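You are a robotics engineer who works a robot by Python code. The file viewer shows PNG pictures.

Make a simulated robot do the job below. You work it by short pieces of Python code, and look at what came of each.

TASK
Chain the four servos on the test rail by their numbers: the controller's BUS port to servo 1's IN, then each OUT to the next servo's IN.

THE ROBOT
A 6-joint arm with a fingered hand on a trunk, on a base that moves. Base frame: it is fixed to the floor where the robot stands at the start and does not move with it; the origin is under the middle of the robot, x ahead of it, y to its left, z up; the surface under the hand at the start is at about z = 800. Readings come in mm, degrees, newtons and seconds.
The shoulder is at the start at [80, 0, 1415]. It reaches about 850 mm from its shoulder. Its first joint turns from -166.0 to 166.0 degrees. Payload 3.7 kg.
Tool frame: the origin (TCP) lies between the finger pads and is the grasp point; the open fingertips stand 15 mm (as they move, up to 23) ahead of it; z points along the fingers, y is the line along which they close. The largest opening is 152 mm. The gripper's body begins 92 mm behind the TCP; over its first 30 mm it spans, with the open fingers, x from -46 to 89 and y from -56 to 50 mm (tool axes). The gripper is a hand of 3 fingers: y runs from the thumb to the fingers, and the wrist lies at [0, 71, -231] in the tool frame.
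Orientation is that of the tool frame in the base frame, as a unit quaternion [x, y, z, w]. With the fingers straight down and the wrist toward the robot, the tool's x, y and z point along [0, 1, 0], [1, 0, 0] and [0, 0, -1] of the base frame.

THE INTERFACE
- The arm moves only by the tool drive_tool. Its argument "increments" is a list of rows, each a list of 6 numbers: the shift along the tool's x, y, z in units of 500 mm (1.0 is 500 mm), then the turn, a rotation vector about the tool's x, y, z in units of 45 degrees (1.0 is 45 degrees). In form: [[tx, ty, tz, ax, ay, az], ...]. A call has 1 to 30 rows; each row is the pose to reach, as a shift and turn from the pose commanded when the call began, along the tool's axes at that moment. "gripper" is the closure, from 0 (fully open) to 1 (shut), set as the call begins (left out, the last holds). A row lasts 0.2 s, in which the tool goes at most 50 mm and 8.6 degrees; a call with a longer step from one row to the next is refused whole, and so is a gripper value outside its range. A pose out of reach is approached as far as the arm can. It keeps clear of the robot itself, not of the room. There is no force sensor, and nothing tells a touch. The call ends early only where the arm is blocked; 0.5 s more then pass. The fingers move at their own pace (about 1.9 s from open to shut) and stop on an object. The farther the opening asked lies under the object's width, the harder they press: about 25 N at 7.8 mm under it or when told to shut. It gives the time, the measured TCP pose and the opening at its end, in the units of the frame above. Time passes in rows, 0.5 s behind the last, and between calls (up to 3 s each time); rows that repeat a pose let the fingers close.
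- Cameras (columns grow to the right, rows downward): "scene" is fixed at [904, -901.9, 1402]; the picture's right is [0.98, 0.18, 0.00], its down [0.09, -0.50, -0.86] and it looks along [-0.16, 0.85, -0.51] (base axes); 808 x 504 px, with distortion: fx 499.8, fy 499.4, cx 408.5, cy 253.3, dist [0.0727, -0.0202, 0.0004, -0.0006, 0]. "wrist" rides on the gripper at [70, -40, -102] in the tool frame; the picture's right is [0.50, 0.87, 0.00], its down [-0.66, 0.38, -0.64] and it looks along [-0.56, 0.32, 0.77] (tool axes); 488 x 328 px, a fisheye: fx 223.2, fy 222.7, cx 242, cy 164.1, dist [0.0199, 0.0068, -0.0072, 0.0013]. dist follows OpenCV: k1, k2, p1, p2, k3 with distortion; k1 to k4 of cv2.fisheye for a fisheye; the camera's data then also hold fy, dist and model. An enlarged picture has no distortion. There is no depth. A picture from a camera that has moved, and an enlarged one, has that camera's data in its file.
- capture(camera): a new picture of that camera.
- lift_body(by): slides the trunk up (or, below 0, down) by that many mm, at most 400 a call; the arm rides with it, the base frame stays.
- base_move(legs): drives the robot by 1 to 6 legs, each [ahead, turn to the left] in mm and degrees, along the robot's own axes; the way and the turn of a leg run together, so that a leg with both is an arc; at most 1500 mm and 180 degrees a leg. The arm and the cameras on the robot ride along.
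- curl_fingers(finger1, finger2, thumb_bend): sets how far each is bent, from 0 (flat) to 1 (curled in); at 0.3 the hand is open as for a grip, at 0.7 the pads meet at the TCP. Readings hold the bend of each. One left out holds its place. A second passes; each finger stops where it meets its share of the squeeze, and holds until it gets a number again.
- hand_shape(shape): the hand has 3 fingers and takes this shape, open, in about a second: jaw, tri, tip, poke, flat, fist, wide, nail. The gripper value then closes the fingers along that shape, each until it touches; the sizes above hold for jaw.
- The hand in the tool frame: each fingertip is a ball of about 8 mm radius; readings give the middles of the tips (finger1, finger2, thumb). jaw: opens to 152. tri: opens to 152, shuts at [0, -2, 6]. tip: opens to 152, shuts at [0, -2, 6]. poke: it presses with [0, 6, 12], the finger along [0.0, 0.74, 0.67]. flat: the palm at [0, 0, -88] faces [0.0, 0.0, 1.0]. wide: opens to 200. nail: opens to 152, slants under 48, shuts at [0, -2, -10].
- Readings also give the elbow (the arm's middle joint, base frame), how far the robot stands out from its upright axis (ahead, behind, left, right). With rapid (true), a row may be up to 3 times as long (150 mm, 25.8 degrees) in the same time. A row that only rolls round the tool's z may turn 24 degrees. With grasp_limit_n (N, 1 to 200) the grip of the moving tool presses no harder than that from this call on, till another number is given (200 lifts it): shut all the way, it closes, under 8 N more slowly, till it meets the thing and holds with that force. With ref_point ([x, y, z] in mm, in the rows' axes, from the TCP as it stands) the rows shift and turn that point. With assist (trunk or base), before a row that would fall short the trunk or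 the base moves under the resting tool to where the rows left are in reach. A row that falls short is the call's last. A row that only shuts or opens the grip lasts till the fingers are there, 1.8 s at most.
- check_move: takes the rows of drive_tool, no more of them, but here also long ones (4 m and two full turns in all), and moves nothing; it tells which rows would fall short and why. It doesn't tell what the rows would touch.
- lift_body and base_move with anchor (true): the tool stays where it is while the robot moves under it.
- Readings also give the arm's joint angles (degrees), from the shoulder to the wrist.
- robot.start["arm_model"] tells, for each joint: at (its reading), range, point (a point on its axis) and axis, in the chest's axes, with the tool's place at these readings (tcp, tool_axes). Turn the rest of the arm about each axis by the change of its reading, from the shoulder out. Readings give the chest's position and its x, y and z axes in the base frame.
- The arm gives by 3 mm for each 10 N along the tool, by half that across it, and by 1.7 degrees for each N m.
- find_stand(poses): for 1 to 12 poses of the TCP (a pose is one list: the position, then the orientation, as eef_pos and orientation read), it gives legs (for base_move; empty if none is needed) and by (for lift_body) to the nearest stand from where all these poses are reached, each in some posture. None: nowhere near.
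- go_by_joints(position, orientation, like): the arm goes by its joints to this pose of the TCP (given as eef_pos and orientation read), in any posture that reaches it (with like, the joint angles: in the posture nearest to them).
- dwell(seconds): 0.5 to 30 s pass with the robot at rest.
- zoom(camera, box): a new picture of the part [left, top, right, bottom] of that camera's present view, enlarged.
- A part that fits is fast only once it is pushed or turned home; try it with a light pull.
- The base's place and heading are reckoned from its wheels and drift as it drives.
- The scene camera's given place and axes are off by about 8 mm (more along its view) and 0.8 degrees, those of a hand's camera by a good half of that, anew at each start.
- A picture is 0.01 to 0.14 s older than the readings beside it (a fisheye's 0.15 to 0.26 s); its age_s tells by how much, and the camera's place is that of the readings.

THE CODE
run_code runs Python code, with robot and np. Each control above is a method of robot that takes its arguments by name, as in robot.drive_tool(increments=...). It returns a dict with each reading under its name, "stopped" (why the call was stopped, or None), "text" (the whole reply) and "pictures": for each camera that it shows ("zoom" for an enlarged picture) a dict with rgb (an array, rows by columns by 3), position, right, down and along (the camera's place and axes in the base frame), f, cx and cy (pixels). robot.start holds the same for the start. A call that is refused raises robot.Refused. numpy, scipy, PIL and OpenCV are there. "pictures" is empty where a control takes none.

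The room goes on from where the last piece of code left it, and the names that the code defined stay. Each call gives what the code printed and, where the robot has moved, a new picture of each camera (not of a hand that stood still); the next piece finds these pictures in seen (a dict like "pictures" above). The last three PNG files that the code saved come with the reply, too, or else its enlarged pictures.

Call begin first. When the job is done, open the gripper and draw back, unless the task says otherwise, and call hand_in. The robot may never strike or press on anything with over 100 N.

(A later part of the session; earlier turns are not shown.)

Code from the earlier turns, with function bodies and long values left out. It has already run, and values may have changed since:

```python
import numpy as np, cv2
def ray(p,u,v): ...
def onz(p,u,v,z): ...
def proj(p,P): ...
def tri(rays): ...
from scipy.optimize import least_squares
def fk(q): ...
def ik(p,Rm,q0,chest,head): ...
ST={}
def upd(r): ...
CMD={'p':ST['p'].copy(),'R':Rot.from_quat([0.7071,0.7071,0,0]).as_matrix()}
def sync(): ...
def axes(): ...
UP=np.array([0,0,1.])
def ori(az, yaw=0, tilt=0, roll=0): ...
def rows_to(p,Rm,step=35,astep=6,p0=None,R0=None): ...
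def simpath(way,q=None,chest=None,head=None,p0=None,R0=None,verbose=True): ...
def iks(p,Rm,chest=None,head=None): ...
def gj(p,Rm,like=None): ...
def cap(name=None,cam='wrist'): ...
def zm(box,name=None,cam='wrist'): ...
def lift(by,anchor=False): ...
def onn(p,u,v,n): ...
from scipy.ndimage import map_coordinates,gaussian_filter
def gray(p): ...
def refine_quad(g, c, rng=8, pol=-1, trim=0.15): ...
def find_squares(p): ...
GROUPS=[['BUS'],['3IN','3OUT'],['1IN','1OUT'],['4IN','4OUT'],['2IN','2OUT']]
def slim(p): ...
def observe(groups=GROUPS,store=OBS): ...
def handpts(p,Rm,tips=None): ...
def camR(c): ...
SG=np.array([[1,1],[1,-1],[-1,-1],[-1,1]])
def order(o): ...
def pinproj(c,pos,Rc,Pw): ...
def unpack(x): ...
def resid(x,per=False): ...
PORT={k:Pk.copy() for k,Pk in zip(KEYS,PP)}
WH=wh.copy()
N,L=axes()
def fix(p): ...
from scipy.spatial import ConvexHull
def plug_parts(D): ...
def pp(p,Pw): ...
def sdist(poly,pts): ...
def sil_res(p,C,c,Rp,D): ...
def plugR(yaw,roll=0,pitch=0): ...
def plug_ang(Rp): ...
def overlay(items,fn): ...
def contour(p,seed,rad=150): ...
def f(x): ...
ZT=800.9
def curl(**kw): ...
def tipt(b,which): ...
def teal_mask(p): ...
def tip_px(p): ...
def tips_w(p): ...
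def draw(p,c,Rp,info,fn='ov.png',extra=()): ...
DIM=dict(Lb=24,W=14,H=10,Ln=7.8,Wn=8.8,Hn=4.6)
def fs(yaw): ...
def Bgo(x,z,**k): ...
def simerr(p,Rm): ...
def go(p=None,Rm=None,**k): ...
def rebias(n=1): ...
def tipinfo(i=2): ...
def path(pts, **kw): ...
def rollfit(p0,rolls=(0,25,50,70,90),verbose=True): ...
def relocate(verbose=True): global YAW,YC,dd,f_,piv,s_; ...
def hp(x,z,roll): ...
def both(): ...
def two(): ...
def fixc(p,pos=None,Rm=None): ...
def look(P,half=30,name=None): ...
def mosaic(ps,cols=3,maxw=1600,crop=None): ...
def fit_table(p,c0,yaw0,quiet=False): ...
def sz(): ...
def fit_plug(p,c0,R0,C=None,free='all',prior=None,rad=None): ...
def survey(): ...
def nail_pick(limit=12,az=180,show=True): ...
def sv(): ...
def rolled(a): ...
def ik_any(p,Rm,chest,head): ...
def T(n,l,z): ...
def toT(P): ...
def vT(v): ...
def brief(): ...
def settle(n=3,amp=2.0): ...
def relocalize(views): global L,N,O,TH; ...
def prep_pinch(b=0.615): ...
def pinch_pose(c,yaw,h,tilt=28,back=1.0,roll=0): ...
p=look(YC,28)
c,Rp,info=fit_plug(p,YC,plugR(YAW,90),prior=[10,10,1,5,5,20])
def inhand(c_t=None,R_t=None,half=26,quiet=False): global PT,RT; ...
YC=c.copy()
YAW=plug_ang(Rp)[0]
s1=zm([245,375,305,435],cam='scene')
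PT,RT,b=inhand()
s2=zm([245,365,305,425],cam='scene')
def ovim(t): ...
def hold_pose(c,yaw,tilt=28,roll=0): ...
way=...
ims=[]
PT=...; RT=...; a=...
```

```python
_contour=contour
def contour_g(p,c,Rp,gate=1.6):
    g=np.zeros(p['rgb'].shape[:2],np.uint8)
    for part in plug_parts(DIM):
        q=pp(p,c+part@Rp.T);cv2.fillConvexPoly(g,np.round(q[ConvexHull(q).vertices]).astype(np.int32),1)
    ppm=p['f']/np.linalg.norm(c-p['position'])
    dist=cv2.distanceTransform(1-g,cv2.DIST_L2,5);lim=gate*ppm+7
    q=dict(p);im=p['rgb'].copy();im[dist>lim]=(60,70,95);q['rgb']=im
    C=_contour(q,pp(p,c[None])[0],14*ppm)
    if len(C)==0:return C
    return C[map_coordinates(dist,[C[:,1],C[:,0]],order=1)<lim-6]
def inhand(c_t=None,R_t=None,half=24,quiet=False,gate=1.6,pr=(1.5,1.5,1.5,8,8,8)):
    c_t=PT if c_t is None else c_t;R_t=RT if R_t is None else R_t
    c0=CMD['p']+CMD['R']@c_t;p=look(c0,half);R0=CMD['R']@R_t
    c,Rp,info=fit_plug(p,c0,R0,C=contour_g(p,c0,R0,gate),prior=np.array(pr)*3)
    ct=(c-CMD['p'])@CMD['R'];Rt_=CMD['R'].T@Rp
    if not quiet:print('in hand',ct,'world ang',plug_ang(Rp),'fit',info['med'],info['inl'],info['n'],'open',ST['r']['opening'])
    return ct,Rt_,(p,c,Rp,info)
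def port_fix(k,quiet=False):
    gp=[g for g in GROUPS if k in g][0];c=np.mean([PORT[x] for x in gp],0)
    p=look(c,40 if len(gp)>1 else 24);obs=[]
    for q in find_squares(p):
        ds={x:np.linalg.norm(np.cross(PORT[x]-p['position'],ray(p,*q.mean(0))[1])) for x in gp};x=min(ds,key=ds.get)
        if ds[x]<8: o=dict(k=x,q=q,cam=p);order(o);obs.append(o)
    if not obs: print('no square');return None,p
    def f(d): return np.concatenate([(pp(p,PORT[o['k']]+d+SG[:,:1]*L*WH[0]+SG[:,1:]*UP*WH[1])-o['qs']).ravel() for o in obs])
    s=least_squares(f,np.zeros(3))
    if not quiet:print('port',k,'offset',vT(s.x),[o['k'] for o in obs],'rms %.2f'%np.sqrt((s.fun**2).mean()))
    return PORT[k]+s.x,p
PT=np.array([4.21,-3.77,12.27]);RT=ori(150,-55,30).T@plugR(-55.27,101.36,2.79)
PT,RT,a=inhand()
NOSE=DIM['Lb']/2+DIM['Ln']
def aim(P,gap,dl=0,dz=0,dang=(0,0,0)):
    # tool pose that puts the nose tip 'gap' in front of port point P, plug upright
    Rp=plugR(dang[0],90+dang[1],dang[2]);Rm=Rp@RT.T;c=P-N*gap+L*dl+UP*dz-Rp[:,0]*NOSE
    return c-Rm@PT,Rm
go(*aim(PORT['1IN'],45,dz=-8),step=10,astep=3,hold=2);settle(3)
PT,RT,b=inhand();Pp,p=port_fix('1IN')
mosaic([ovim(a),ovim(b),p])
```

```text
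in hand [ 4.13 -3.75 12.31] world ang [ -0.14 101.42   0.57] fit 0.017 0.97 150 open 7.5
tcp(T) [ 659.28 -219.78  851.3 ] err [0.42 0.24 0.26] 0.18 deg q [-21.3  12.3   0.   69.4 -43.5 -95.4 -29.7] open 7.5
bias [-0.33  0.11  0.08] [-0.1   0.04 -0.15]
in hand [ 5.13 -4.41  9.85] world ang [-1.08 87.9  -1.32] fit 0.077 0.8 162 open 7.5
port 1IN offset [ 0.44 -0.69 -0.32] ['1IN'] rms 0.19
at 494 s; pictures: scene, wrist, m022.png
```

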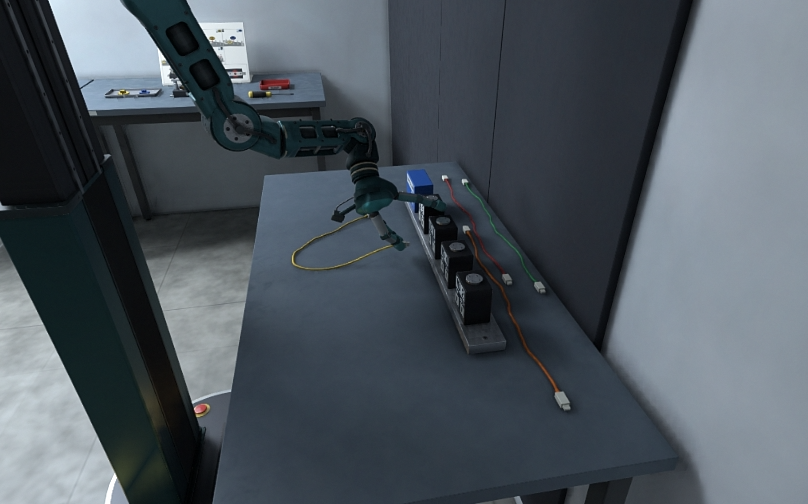

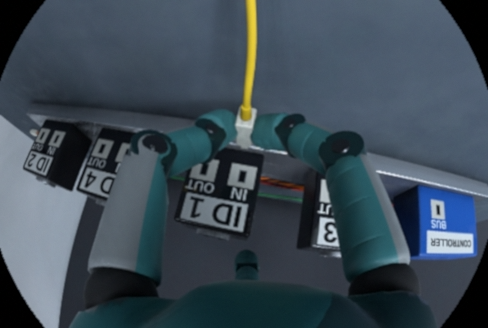

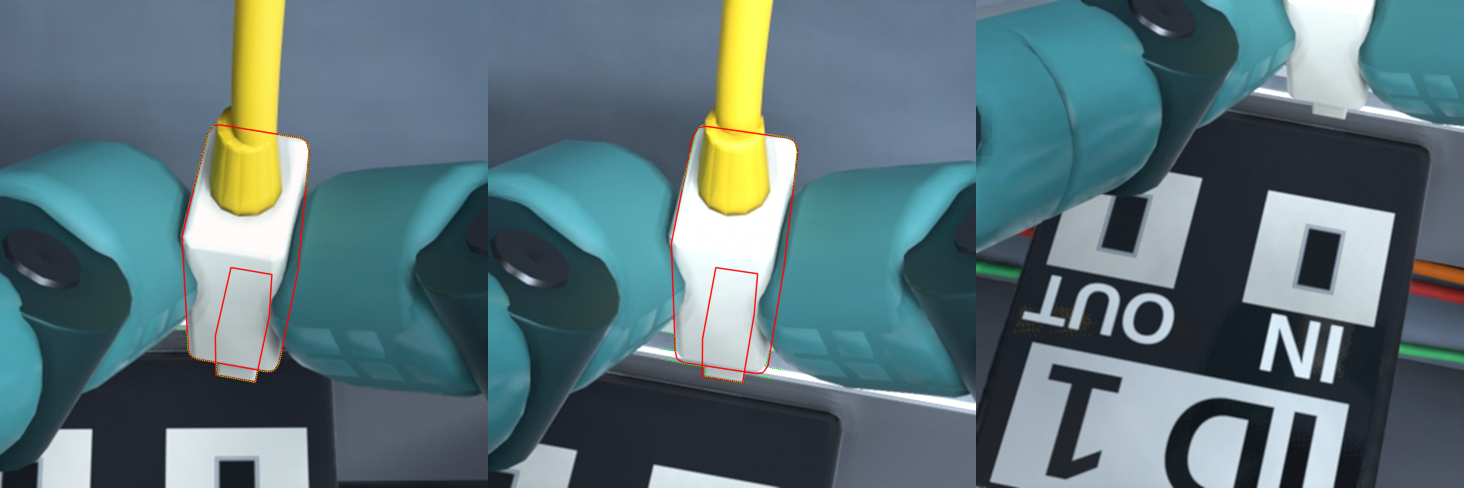

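```python
PT=(a[1]-a[0]['tcp'])@a[0]['Rt'];RT=a[0]['Rt'].T@a[2]
go(*aim(PORT['1IN'],45,dz=3),step=10,astep=3,hold=2,quiet=True)
PT,RT,b=inhand();go(*aim(PORT['1IN'],38,dz=-1),step=10,hold=2,quiet=True);PT,RT,b=inhand();Pp,p=port_fix('1IN')
go(*aim(Pp,20),step=6,hold=2,quiet=True);go(*aim(Pp,6),step=4,hold=2)
w1=look(Pp,22);s1=zm([410,222,450,252],cam='scene')
mosaic([ovim(b),w1,s1],maxw=1800)
```

```text
in hand [ 4.11 -3.78 12.28] world ang [ 0.08 90.22  0.55] fit 0.014 1.0 148 open 7.5
in hand [ 4.16 -3.81 12.2 ] world ang [-0.   90.06 -0.15] fit 0.015 1.0 148 open 7.5
port 1IN offset [ 0.09 -0.15  0.25] ['1IN'] rms 0.31
tcp(T) [ 697.53 -220.49  859.2 ] err [-0.63 -0.41  0.01] 0.30 deg q [-19.3  19.4   0.   60.6 -43.8 -92.7 -30. ] open 7.5
at 498 s; pictures: scene, wrist, m023.png
```

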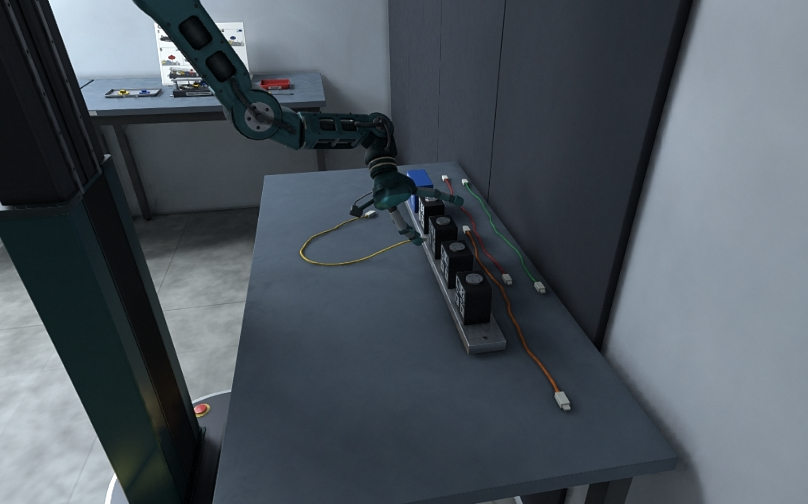

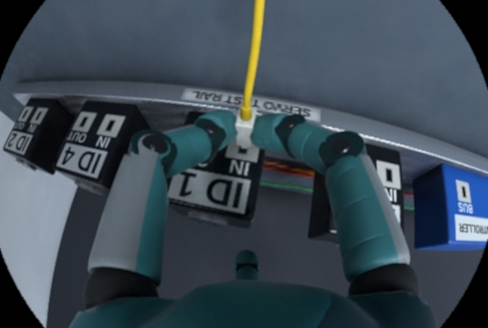

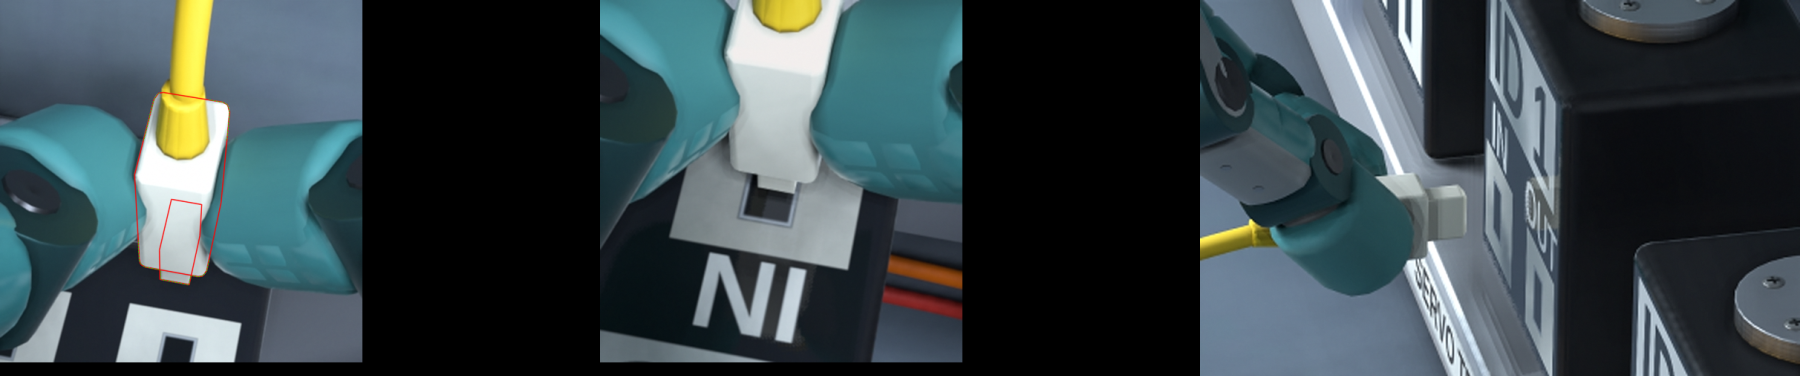

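```python
def align_im(P,half=14):
    p=look(P+UP*2,half);c=CMD['p']+CMD['R']@PT;Rp=CMD['R']@RT
    im=np.ascontiguousarray(cv2.resize(p['rgb'],None,fx=1,fy=1))
    for hw,hh in((WH[0],WH[1]),(2.75,5.15)):
        q=pp(p,P+SG[:,:1]*L*hw+SG[:,1:]*UP*hh);cv2.polylines(im,[(q*16).astype(np.int32)],True,(255,0,255),1,cv2.LINE_AA,4)
    q=dict(p);q['rgb']=im
    return ovim((q,c,Rp,None))
SB={'1IN':[414,222,444,252]}
go(*aim(Pp,1),step=2,hold=2)
mosaic([align_im(Pp),zm(SB['1IN'],cam='scene')],crop=560)
```

```text
tcp(T) [ 704.49 -219.98  860.  ] err [1.33 0.1  0.81] 0.30 deg q [-18.9  20.3   0.   59.2 -43.8 -92.2 -30. ] open 7.5
at 499 s; pictures: scene, wrist, m024.png
```

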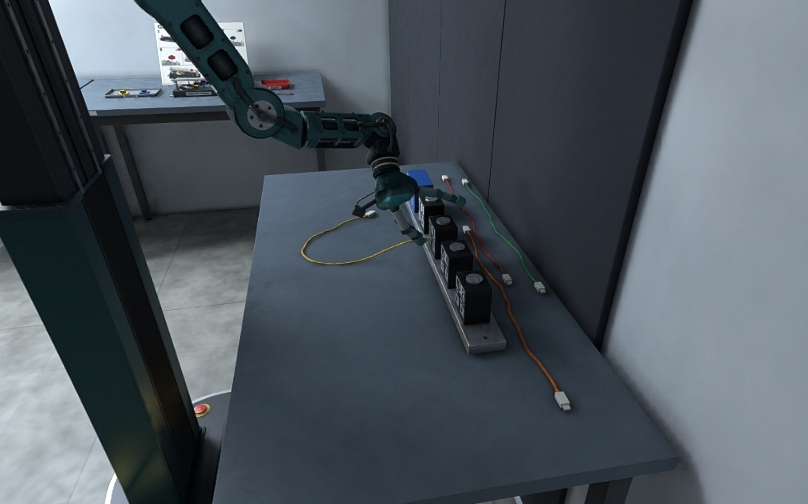

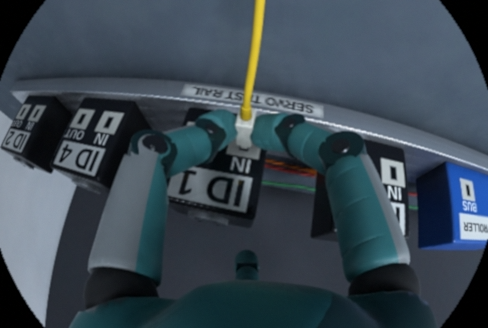

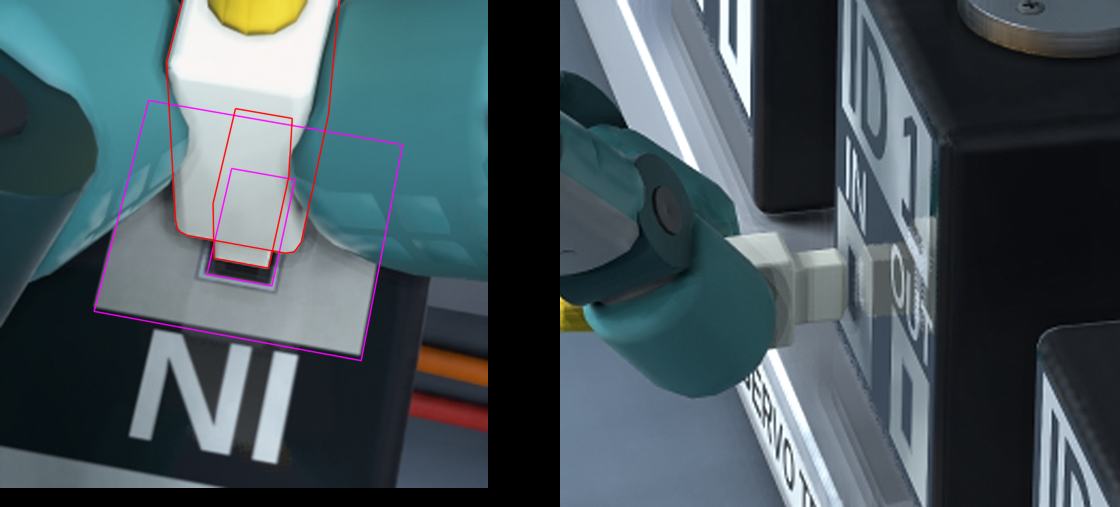

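```python
ims=[]
for g in (-1.5,-3.5,-5.5,-7.5,-9):
    go(*aim(Pp,g),step=1,hold=1,quiet=True);print(g,vT(ST['p']-CMD['p']),ST['r']['fingertips'][0],ST['r']['fingertips'][2])
    ims.append((align_im(Pp),zm(SB['1IN'],cam='scene')['rgb']))
mosaic([i[0] for i in ims]+[i[1] for i in ims],cols=5,crop=480,maxw=1700)
```

```text
-1.5 [-0.01 -0.24  1.41] [9.6, 5.3, 6.5] [0.2, -15.0, 8.6]
-3.5 [-1.69  0.6   1.11] [9.6, 5.3, 6.5] [0.2, -15.0, 8.6]
-5.5 [-1.7   0.47  0.11] [9.6, 5.3, 6.5] [0.2, -15.0, 8.6]
-7.5 [-0.7  -0.91  0.31] [9.7, 4.9, 5.4] [0.2, -15.0, 8.6]
-9 [-1.37 -0.16  0.01] [7.6, 4.7, 4.3] [0.2, -15.0, 8.6]
at 504 s; pictures: scene, wrist, m025.png
```

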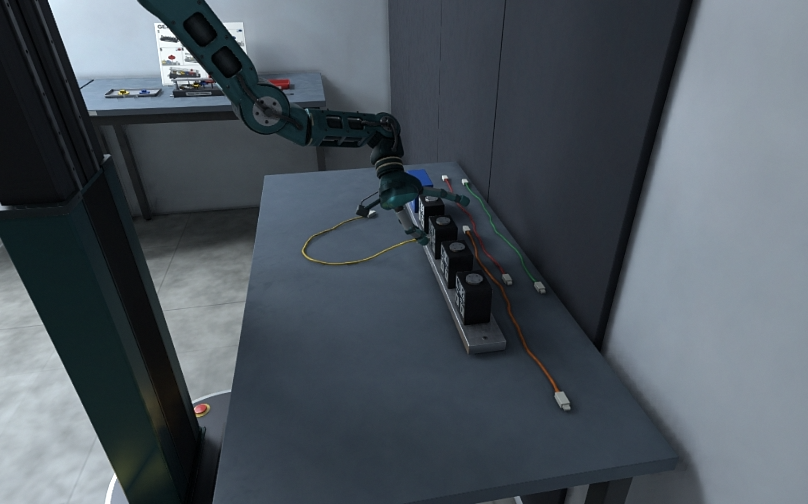

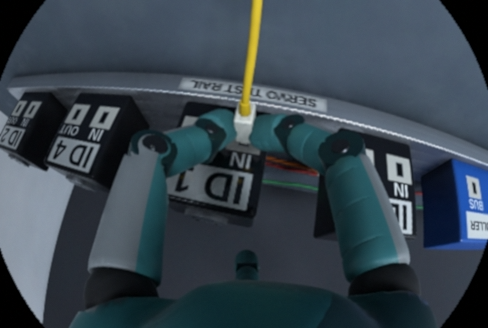

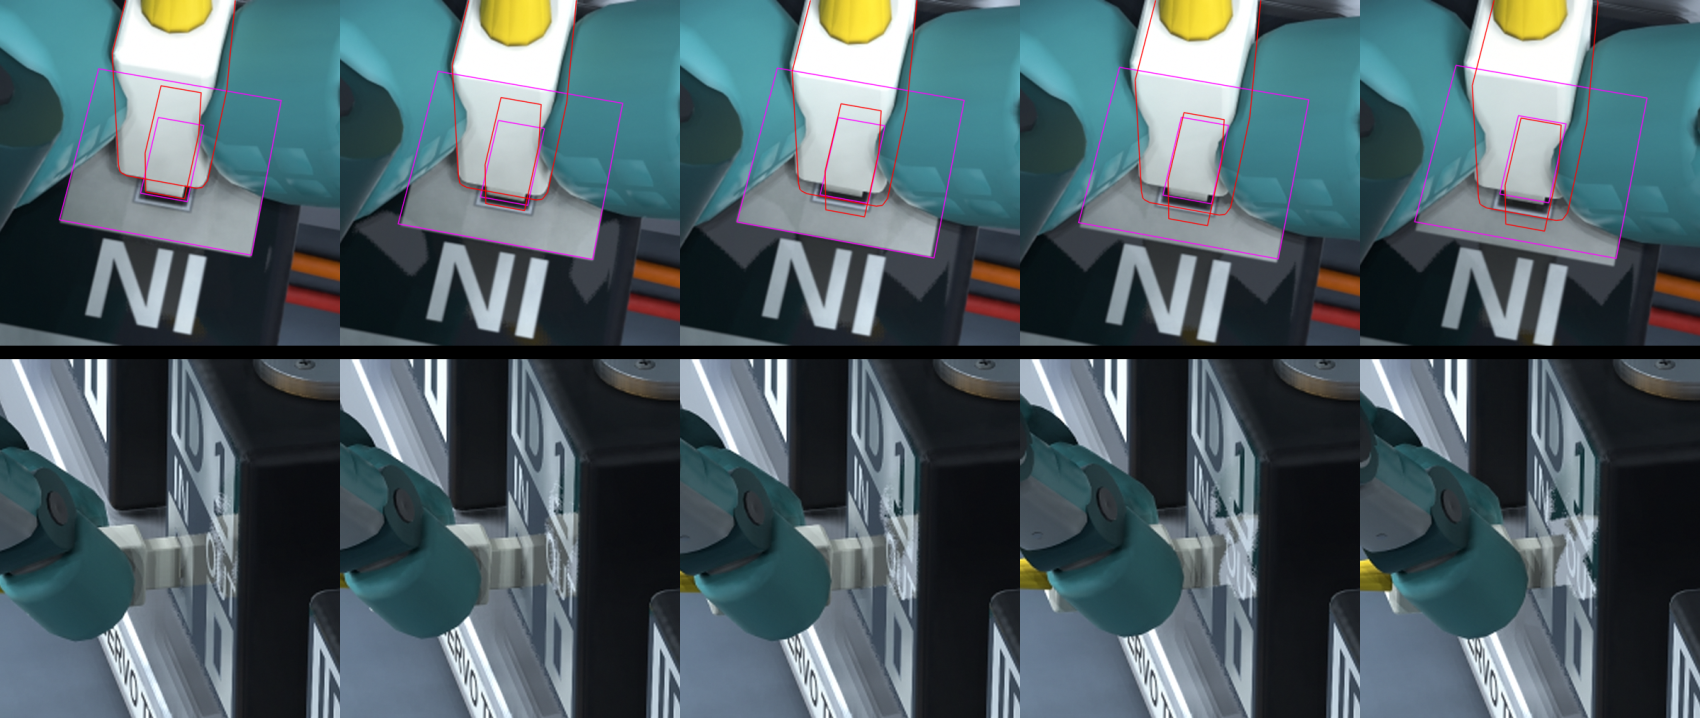

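```python
a1=look(Pp+UP*3,9);a2=zm([420,230,440,250],cam='scene')
go(*aim(Pp,-3),step=2,hold=1,quiet=True)
b1=look(Pp+UP*3,9);b2=zm([418,230,438,250],cam='scene')
mosaic([a1,a2,b1,b2],cols=4,crop=488,maxw=1800)
```

```text
at 505 s; pictures: scene, wrist, m026.png
```

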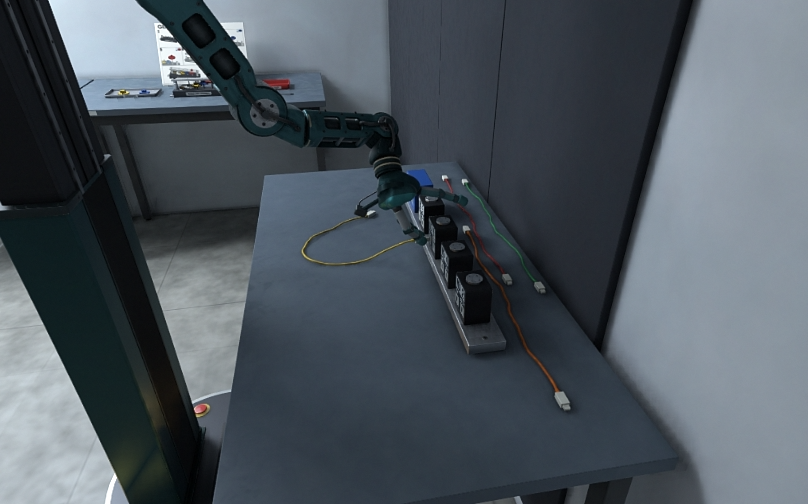

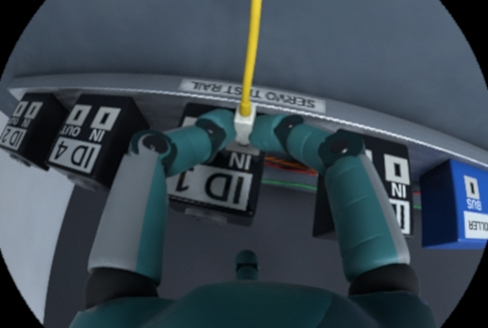

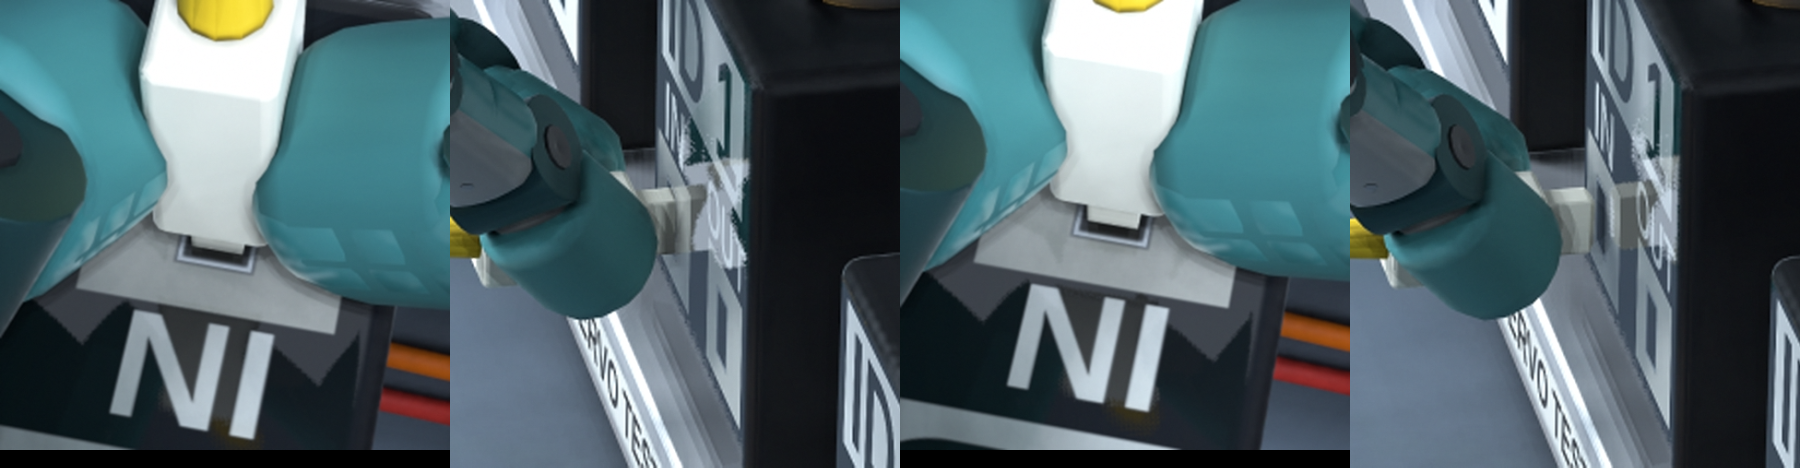

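```python
PT=PT-CMD['R'].T@N*6
go(*aim(Pp,38,dz=-1),step=6,hold=2,quiet=True)
PT,RT,a=inhand(gate=3,pr=(3,3,3,8,8,8));PT,RT,a=inhand();print(ST['r']['fingertips'])
go(hold=1,quiet=True,grasp_limit_n=40)
curl(finger1=0.75,thumb_bend=0.75);upd(robot.dwell(seconds=1));print(ST['r']['fingertips'])
PT,RT,b=inhand(gate=3,pr=(3,3,3,8,8,8))
mosaic([ovim(a),ovim(b)])
```

```text
in hand [ 7.8  -6.47  9.32] world ang [-0.29 89.24 -1.2 ] fit 0.012 0.95 150 open 7.2
in hand [ 7.74 -6.45  9.45] world ang [-0.25 89.22 -1.18] fit 0.011 0.96 148 open 7.2
[[7.6, 4.7, 4.3], [-98.6, 56.9, -11.9], [0.2, -15.0, 8.6]]
tips [[12.0, 7.3, 5.8], [-98.6, 56.9, -11.9], [-0.2, -8.6, 4.4]] [0.67, 0.04, 0.69]
[[12.0, 7.3, 5.8], [-98.6, 56.9, -11.9], [-0.2, -8.6, 4.4]]
in hand [ 5.33 -4.04 14.02] world ang [15.72 98.84  2.26] fit 0.231 0.54 128 open 5.2
at 509 s; pictures: scene, wrist, m027.png
```

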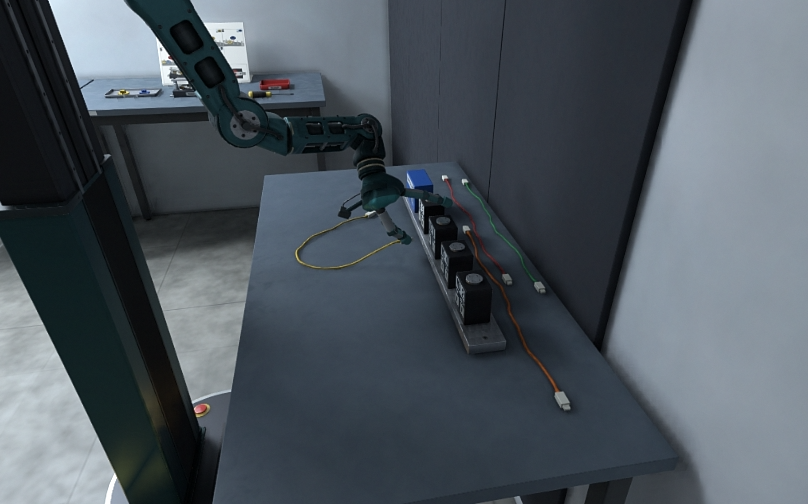

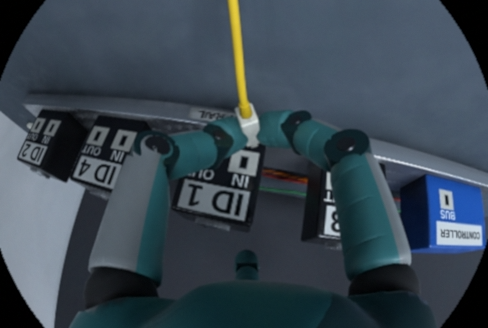

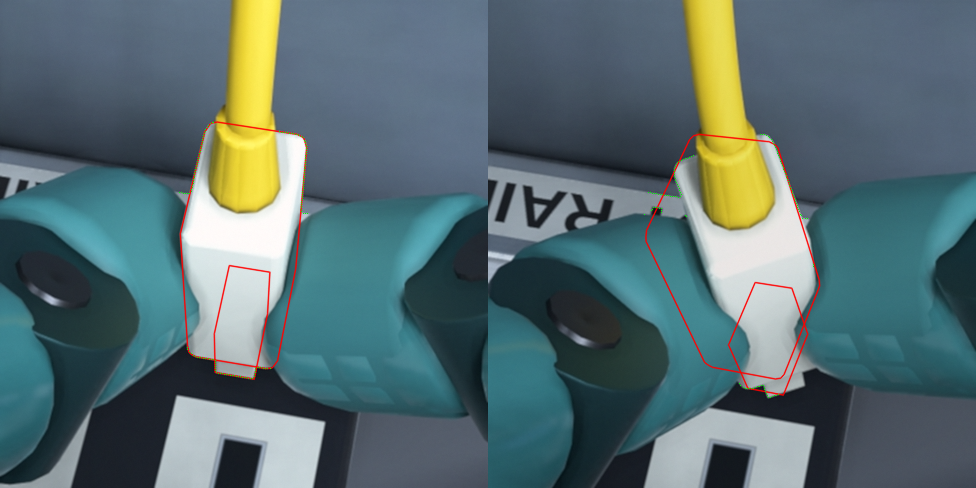

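```python
def inhand_multi(c_t=None):
    c_t=PT if c_t is None else c_t
    c0=CMD['p']+CMD['R']@c_t;p=look(c0,26);res=[]
    C=contour(p,pp(p,c0[None])[0],12*p['f']/np.linalg.norm(c0-p['position']))
    C=C[np.linalg.norm(C-pp(p,c0[None])[0],axis=1)<19*p['f']/np.linalg.norm(c0-p['position'])]
    Rb=CMD['R']@ori(150,0,28).T
    for yaw in(-15,0,15):
        for roll in(55,75,90,105,125):
            c,Rp,info=fit_plug(p,c0,Rb@plugR(yaw,roll),C=C,prior=[9,9,9,60,60,60]);res.append((info['inl']-info['med'],c,Rp,info))
    _,c,Rp,info=max(res,key=lambda r:r[0])
    for k in range(2):c,Rp,info=fit_plug(p,c,Rp,C=contour_g(p,c,Rp,1.2),prior=[6,6,6,30,30,30])
    ct=(c-CMD['p'])@CMD['R'];print('in hand',ct,'world ang',plug_ang(Rp),'fit',info['med'],info['inl'],info['n'],'open',ST['r']['opening'])
    return ct,CMD['R'].T@Rp,(p,c,Rp,info)
go(CMD['p']+UP*8,step=4,hold=2,quiet=True)
PT,RT,b=inhand_multi(np.array([6,-4,9.]));print(ST['r']['fingertips'])
mosaic([ovim(b),zm([385,215,425,255],cam='scene')],crop=600)
```

```text
in hand [ 19.14 -14.76 -27.  ] world ang [ 8.55 21.12 65.83] fit 0.464 0.44 310 open 5.2
[[12.0, 7.3, 5.8], [-98.6, 56.9, -11.9], [-0.2, -8.6, 4.4]]
at 510 s; pictures: scene, wrist, m028.png
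```

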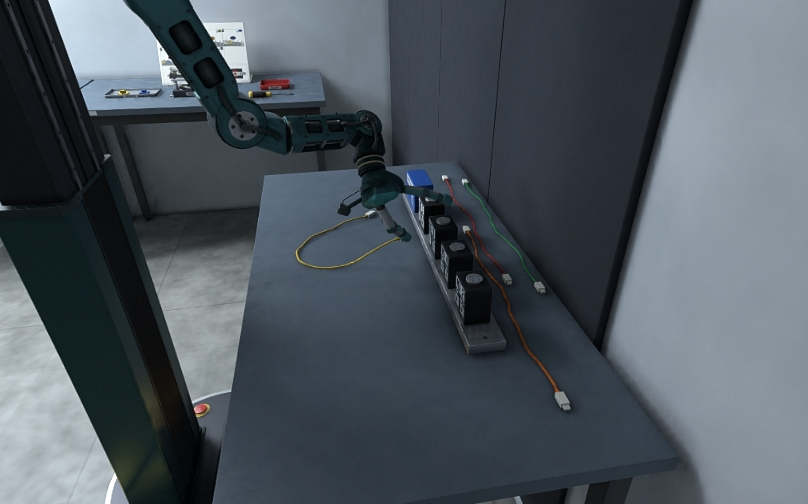

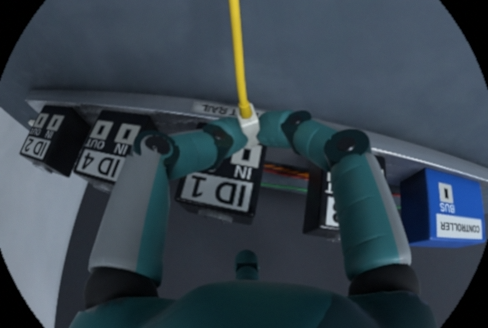

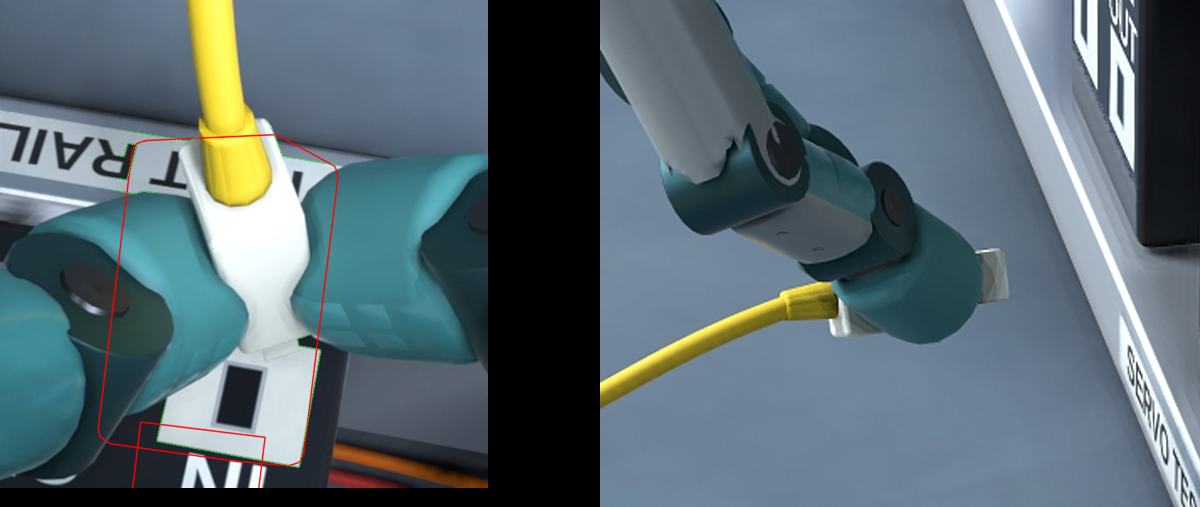

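```python
go(T(600,-270,860),ori(150,0,28,0),step=12,astep=3,hold=2,quiet=True)
PT,RT,b=inhand_multi(np.array([6,-4,9.]));print(ST['r']['fingertips'])
mosaic([ovim(b),zm([330,190,400,250],cam='scene')],crop=600)
```

```text
in hand [ 7.73 -3.61  9.42] world ang [ 8.52 74.84  2.06] fit 0.052 0.88 135 open 5.2
[[12.0, 7.3, 5.8], [-98.6, 56.9, -11.9], [-0.2, -8.6, 4.4]]
at 512 s; pictures: scene, wrist, m029.png
```

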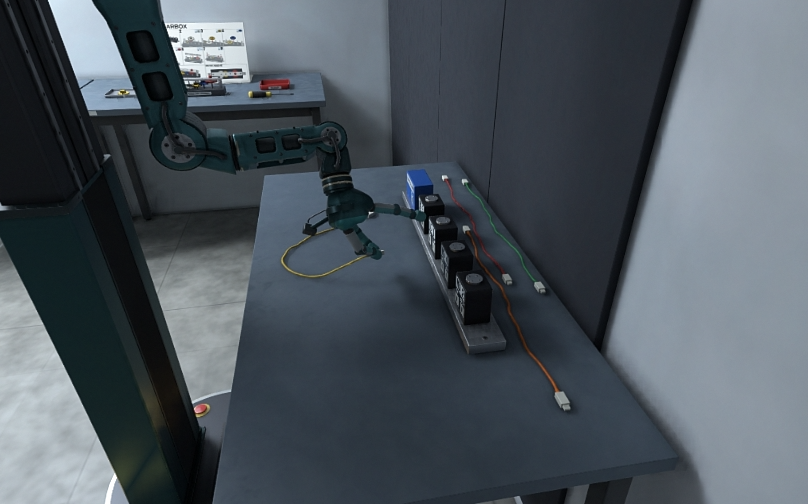

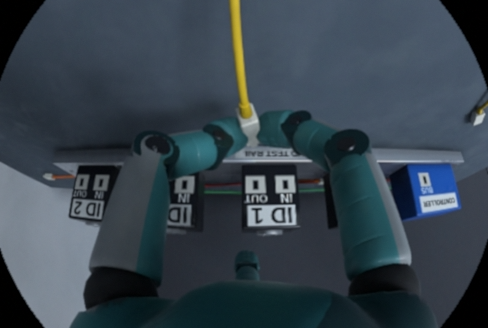

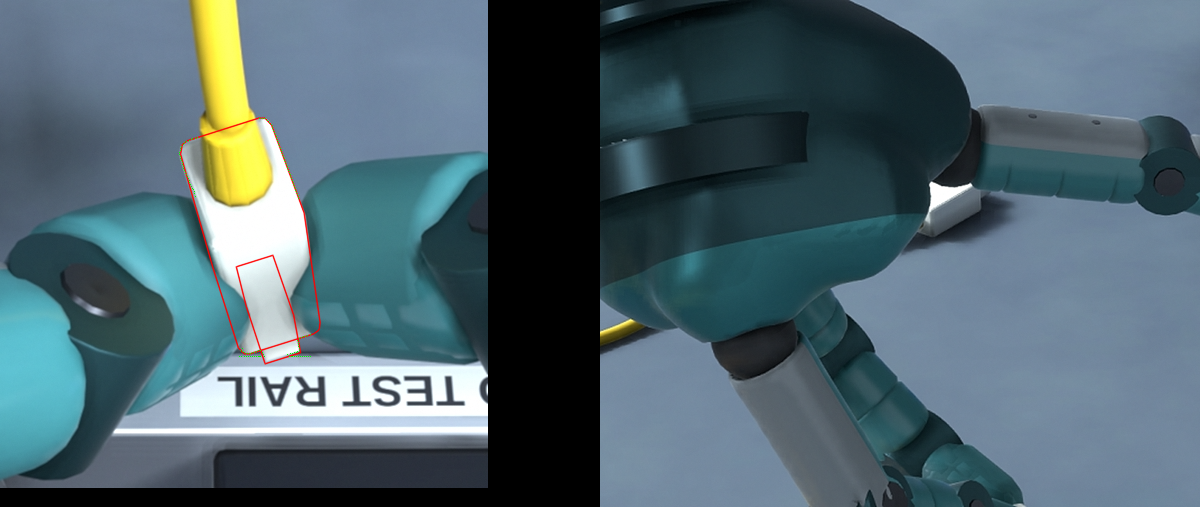

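```python
go(*aim(PORT['1IN'],60,dz=5),step=12,astep=3,hold=2,quiet=True);settle(3)
go(*aim(PORT['1IN'],40,dz=-2),step=10,hold=2,quiet=True);Pp,p=port_fix('1IN');PT,RT,b=inhand(gate=1.0)
go(*aim(PORT['1IN'],48,dz=2),step=10,hold=2,quiet=True);Pp2,p=port_fix('1IN');PT,RT,b2=inhand(gate=1.0)
go(*aim(Pp,15),step=8,hold=1,quiet=True);go(*aim(Pp,1),step=4,hold=2)
mosaic([ovim(b),ovim(b2),align_im(Pp),zm(SB['1IN'],cam='scene')],cols=4,crop=488,maxw=1800)
```

```text
bias [ 0.63  0.52 -0.39] [0.17 0.08 0.06]
port 1IN offset [-0.17 -0.24 -1.  ] ['1IN'] rms 0.21
in hand [ 7.98 -3.7   8.94] world ang [ 0.14 90.64 -0.81] fit 0.034 0.97 135 open 5.2
port 1IN offset [ 0.29 -0.16 -1.7 ] ['1IN'] rms 0.09
in hand [ 7.93 -3.67  9.08] world ang [-0.03 90.09  0.05] fit 0.034 0.98 129 open 5.2
tcp(T) [ 707.11 -228.4   857.7 ] err [ 0.04 -0.1   1.27] 0.34 deg q [ -4.6  17.7   0.   69.  -19.4 -89.7 -38.4] open 5.2
at 520 s; pictures: scene, wrist, m030.png
```

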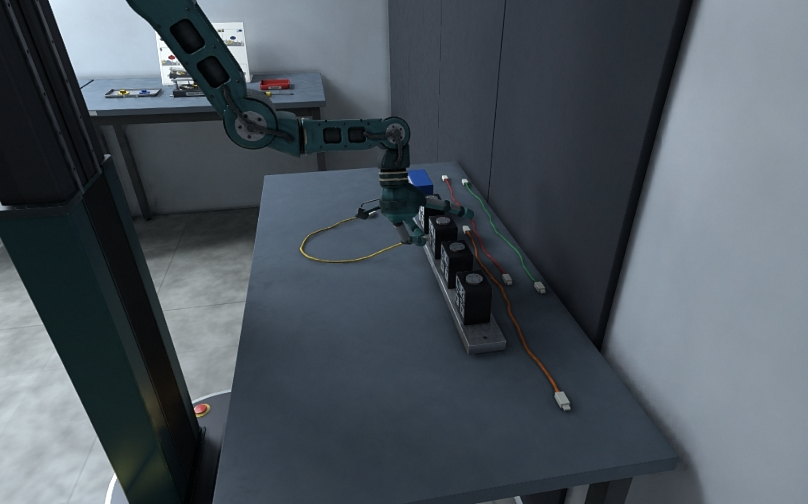

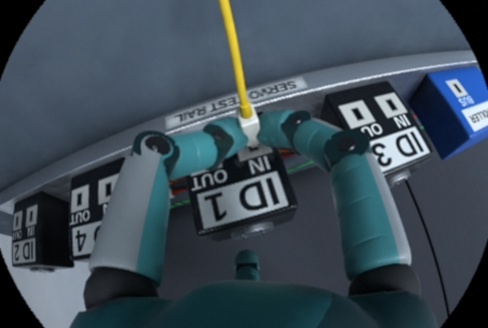

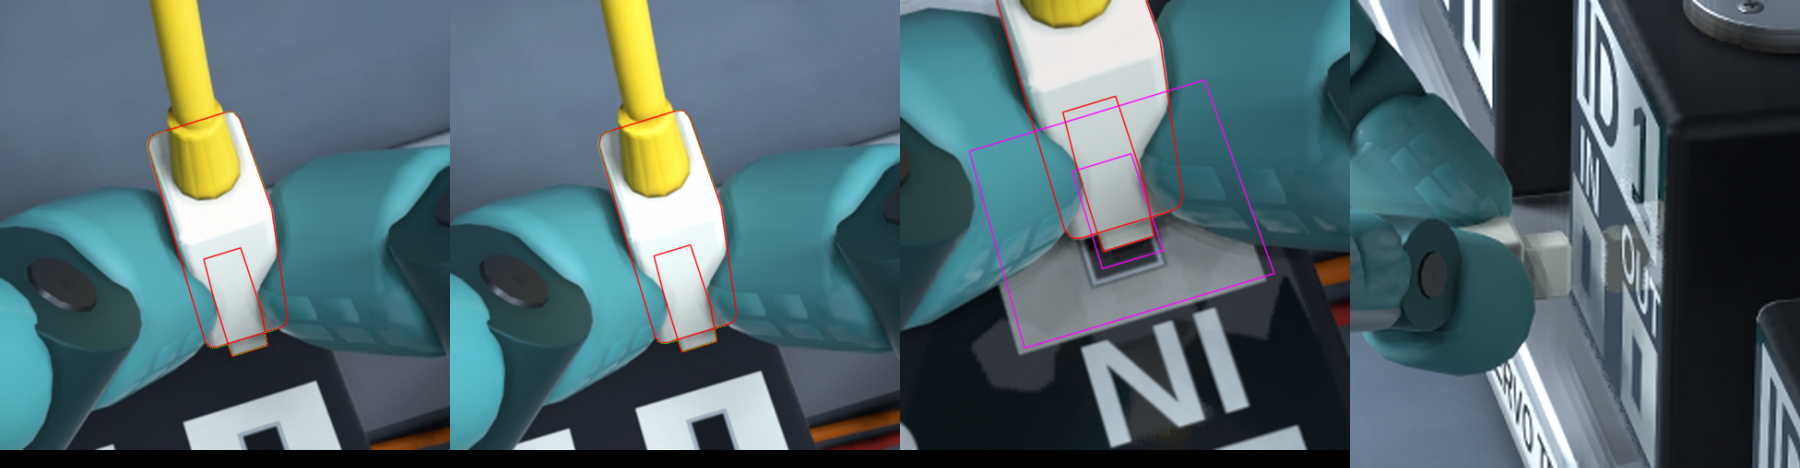

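```python
def edge_pts(p,segs,rng=9,thr=4):
    # segs: list of (A,B,outward_dir,polarity) in 3D; returns measured image points with their 3D source
    g=gaussian_filter(p['rgb'].astype(float).mean(2),0.6);rgb=p['rgb'].astype(float);out=[]
    for A,B,D,pol,n in segs:
        for t in np.linspace(0,1,n):
            X=A+(B-A)*t;u=pp(p,X[None])[0];tg=pp(p,(X+(B-A)*0.01)[None])[0]-u;tg/=np.linalg.norm(tg);nr=np.array([-tg[1],tg[0]])
            if nr@(pp(p,(X+D)[None])[0]-u)<0:nr=-nr
            s=np.arange(-rng,rng+.01,.25);xy=u+s[:,None]*nr
            if xy.min()<2 or xy[:,0].max()>g.shape[1]-3 or xy[:,1].max()>g.shape[0]-3:continue
            v=map_coordinates(g,[xy[:,1],xy[:,0]],order=1);gr=pol*np.gradient(v,.25);k=int(np.argmax(gr))
            if gr[k]<thr or k<8 or k>len(s)-9:continue
            cols=[rgb[int(round(q[1])),int(round(q[0]))] for q in(u+nr*(s[k]+3),u+nr*(s[k]-3))]
            if any(c_[1]>1.3*c_[0]+6 and c_[1]>0.88*c_[2] for c_ in cols):continue
            w=np.clip(gr-0.5*gr[k],0,None)*(abs(s-s[k])<3)
            out.append((X,u+nr*(w@s)/w.sum(),nr))
    return out
def port_near(P,quiet=False):
    p=look(P+UP*4,17);d=np.zeros(3)
    for it,rng in enumerate((16,6)):
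        Q=P+d;a,b=WH
        segs=[(Q+UP*b+L*a*0.9,Q+UP*b-L*a*0.9,UP,-1,24)]+[(Q+sg*L*a+UP*b*0.93,Q+sg*L*a+UP*b*0.1,sg*L,-1,12) for sg in(1,-1)]
        E=edge_pts(p,segs,rng,6)
        def f(x): return np.r_[[(pp(p,(X+x)[None])[0]-u)@nr for X,u,nr in E],(x+d)/1.5]
        s=least_squares(f,np.zeros(3),loss='cauchy',f_scale=0.7 if it else 2);d=d+s.x
    if not quiet:print('near offset',vT(d),len(E),'med %.2f'%np.median(abs(s.fun[:-3])))
    return P+d
for k in range(2):
    Pp=port_near(Pp);go(*aim(Pp,1),step=2,hold=2,quiet=True)
Pp=port_near(Pp)
mosaic([align_im(Pp),zm([420,230,438,248],cam='scene')],crop=560)
```

```text
near offset [ 0.99 -0.71 -0.01] 37 med 0.13
near offset [0.19 0.65 0.14] 36 med 0.12
near offset [ 0.06 -0.24  0.23] 36 med 0.11
at 521 s; pictures: scene, wrist, m031.png
```

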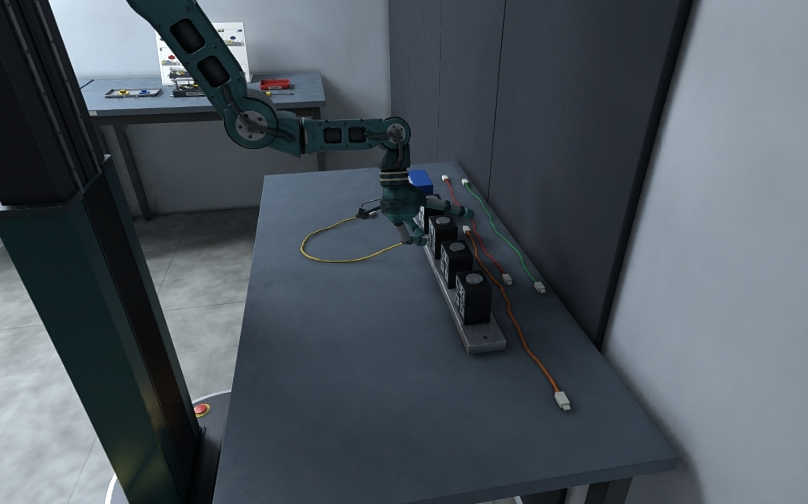

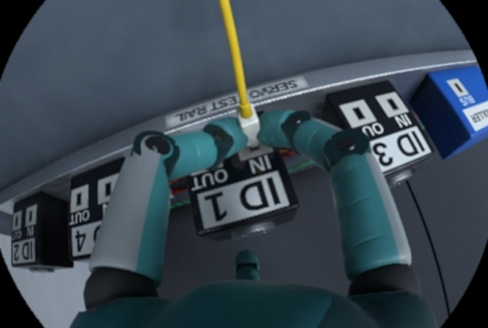

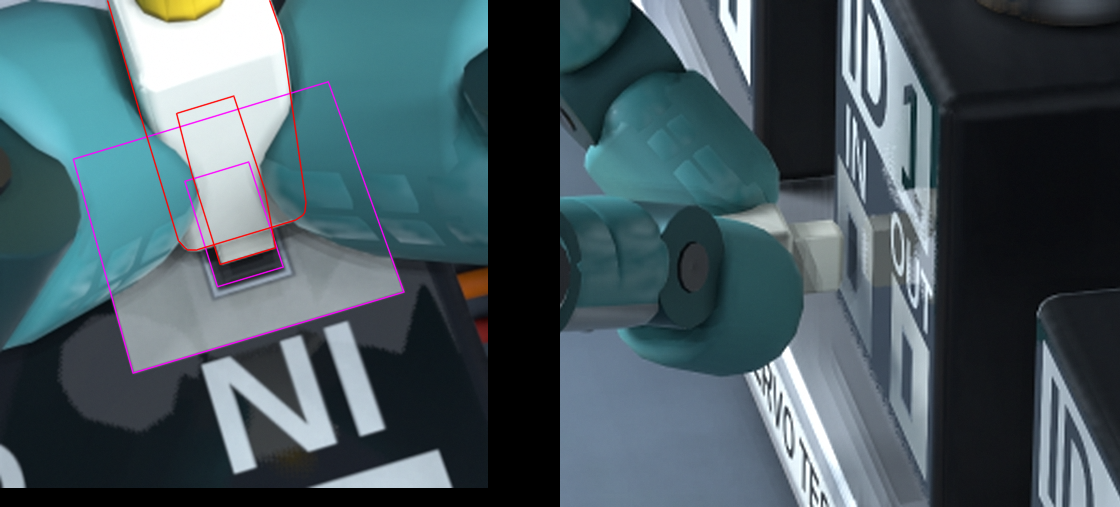

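```python
def crop(p,x0,y0,x1,y1,s=3): return cv2.resize(p['rgb'][y0:y1,x0:x1],None,fx=s,fy=s,interpolation=cv2.INTER_CUBIC)
s0=zm([420,230,438,248],cam='scene')
ims=[crop(s0,340,170,500,330)]
for g in (-3,-6):
    go(*aim(Pp,g),step=5,quiet=True);print(g,vT(ST['p']-CMD['p']),ST['r']['fingertips'][0],ST['r']['fingertips'][2])
    port_near(Pp);ims+=[align_im(Pp),crop(zm([420,230,438,248],cam='scene'),340,170,500,330)]
mosaic(ims,cols=5,maxw=1900)
```

```text
-3 [-2.81 -0.84 -0.09] [12.0, 7.3, 5.8] [-0.2, -8.6, 4.4]
near offset [ 0.01  0.13 -0.  ] 5 med 0.06
-6 [-3.79 -0.87 -0.39] [12.0, 7.3, 5.8] [-0.2, -8.6, 4.4]
near offset [ 0.    0.05 -0.  ] 3 med 0.09
at 522 s; pictures: scene, wrist, m032.png
```

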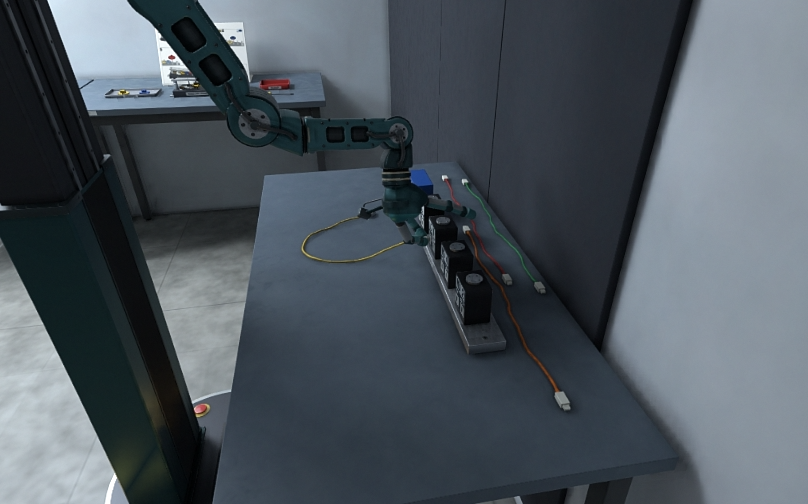

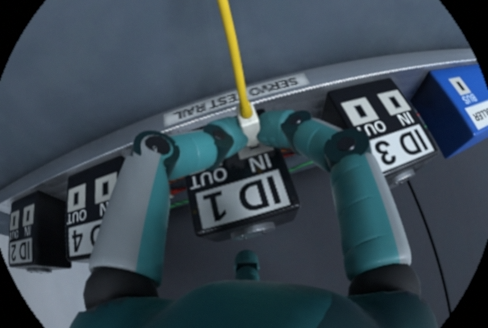

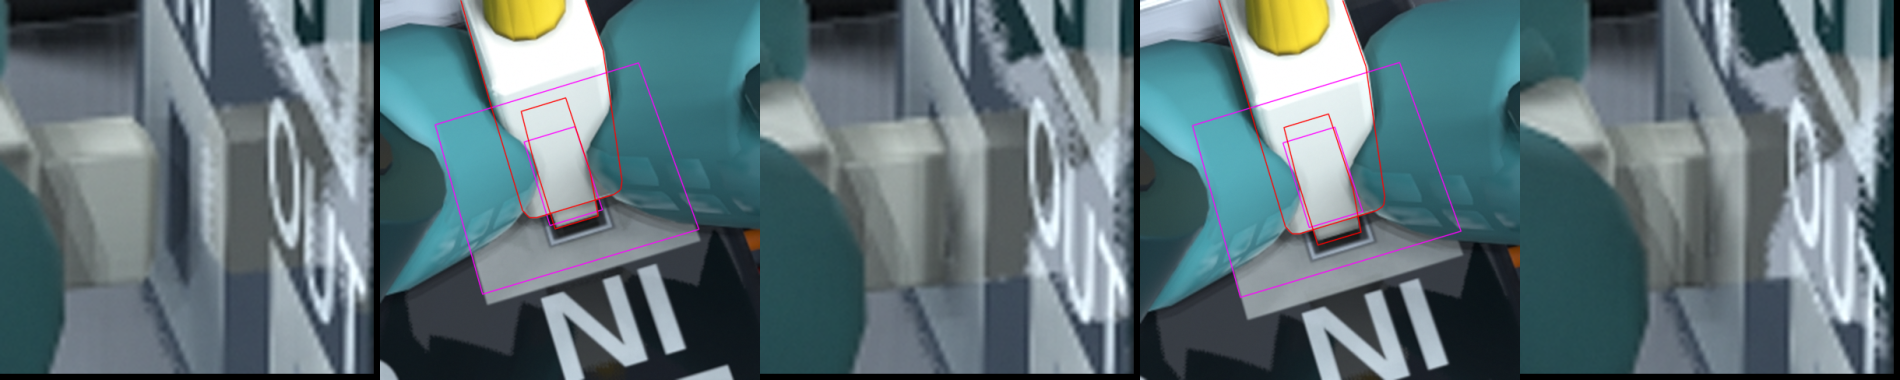

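```python
go(*aim(Pp,2,dz=0.0),step=4,quiet=True);go(*aim(Pp,1,dz=0.9),step=4,hold=2,quiet=True);port_near(Pp)
s0=zm([420,230,438,248],cam='scene')
ims=[crop(s0,340,170,500,330)]
for g in (-3,-5.5):
    go(*aim(Pp,g,dz=0.9),step=5,quiet=True);print(g,vT(ST['p']-CMD['p']),ST['r']['fingertips'][0],ST['r']['fingertips'][2])
    ims+=[align_im(Pp),crop(zm([420,230,438,248],cam='scene'),340,170,500,330)]
mosaic(ims,cols=5,maxw=1900)
```

```text
near offset [-0.15  0.33  0.  ] 33 med 0.10
-3 [-2.61 -1.13 -0.19] [12.0, 7.3, 5.8] [-0.2, -8.6, 4.4]
-5.5 [-4.16 -0.64 -1.19] [12.0, 7.3, 5.8] [-0.2, -8.6, 4.4]
at 525 s; pictures: scene, wrist, m033.png
```

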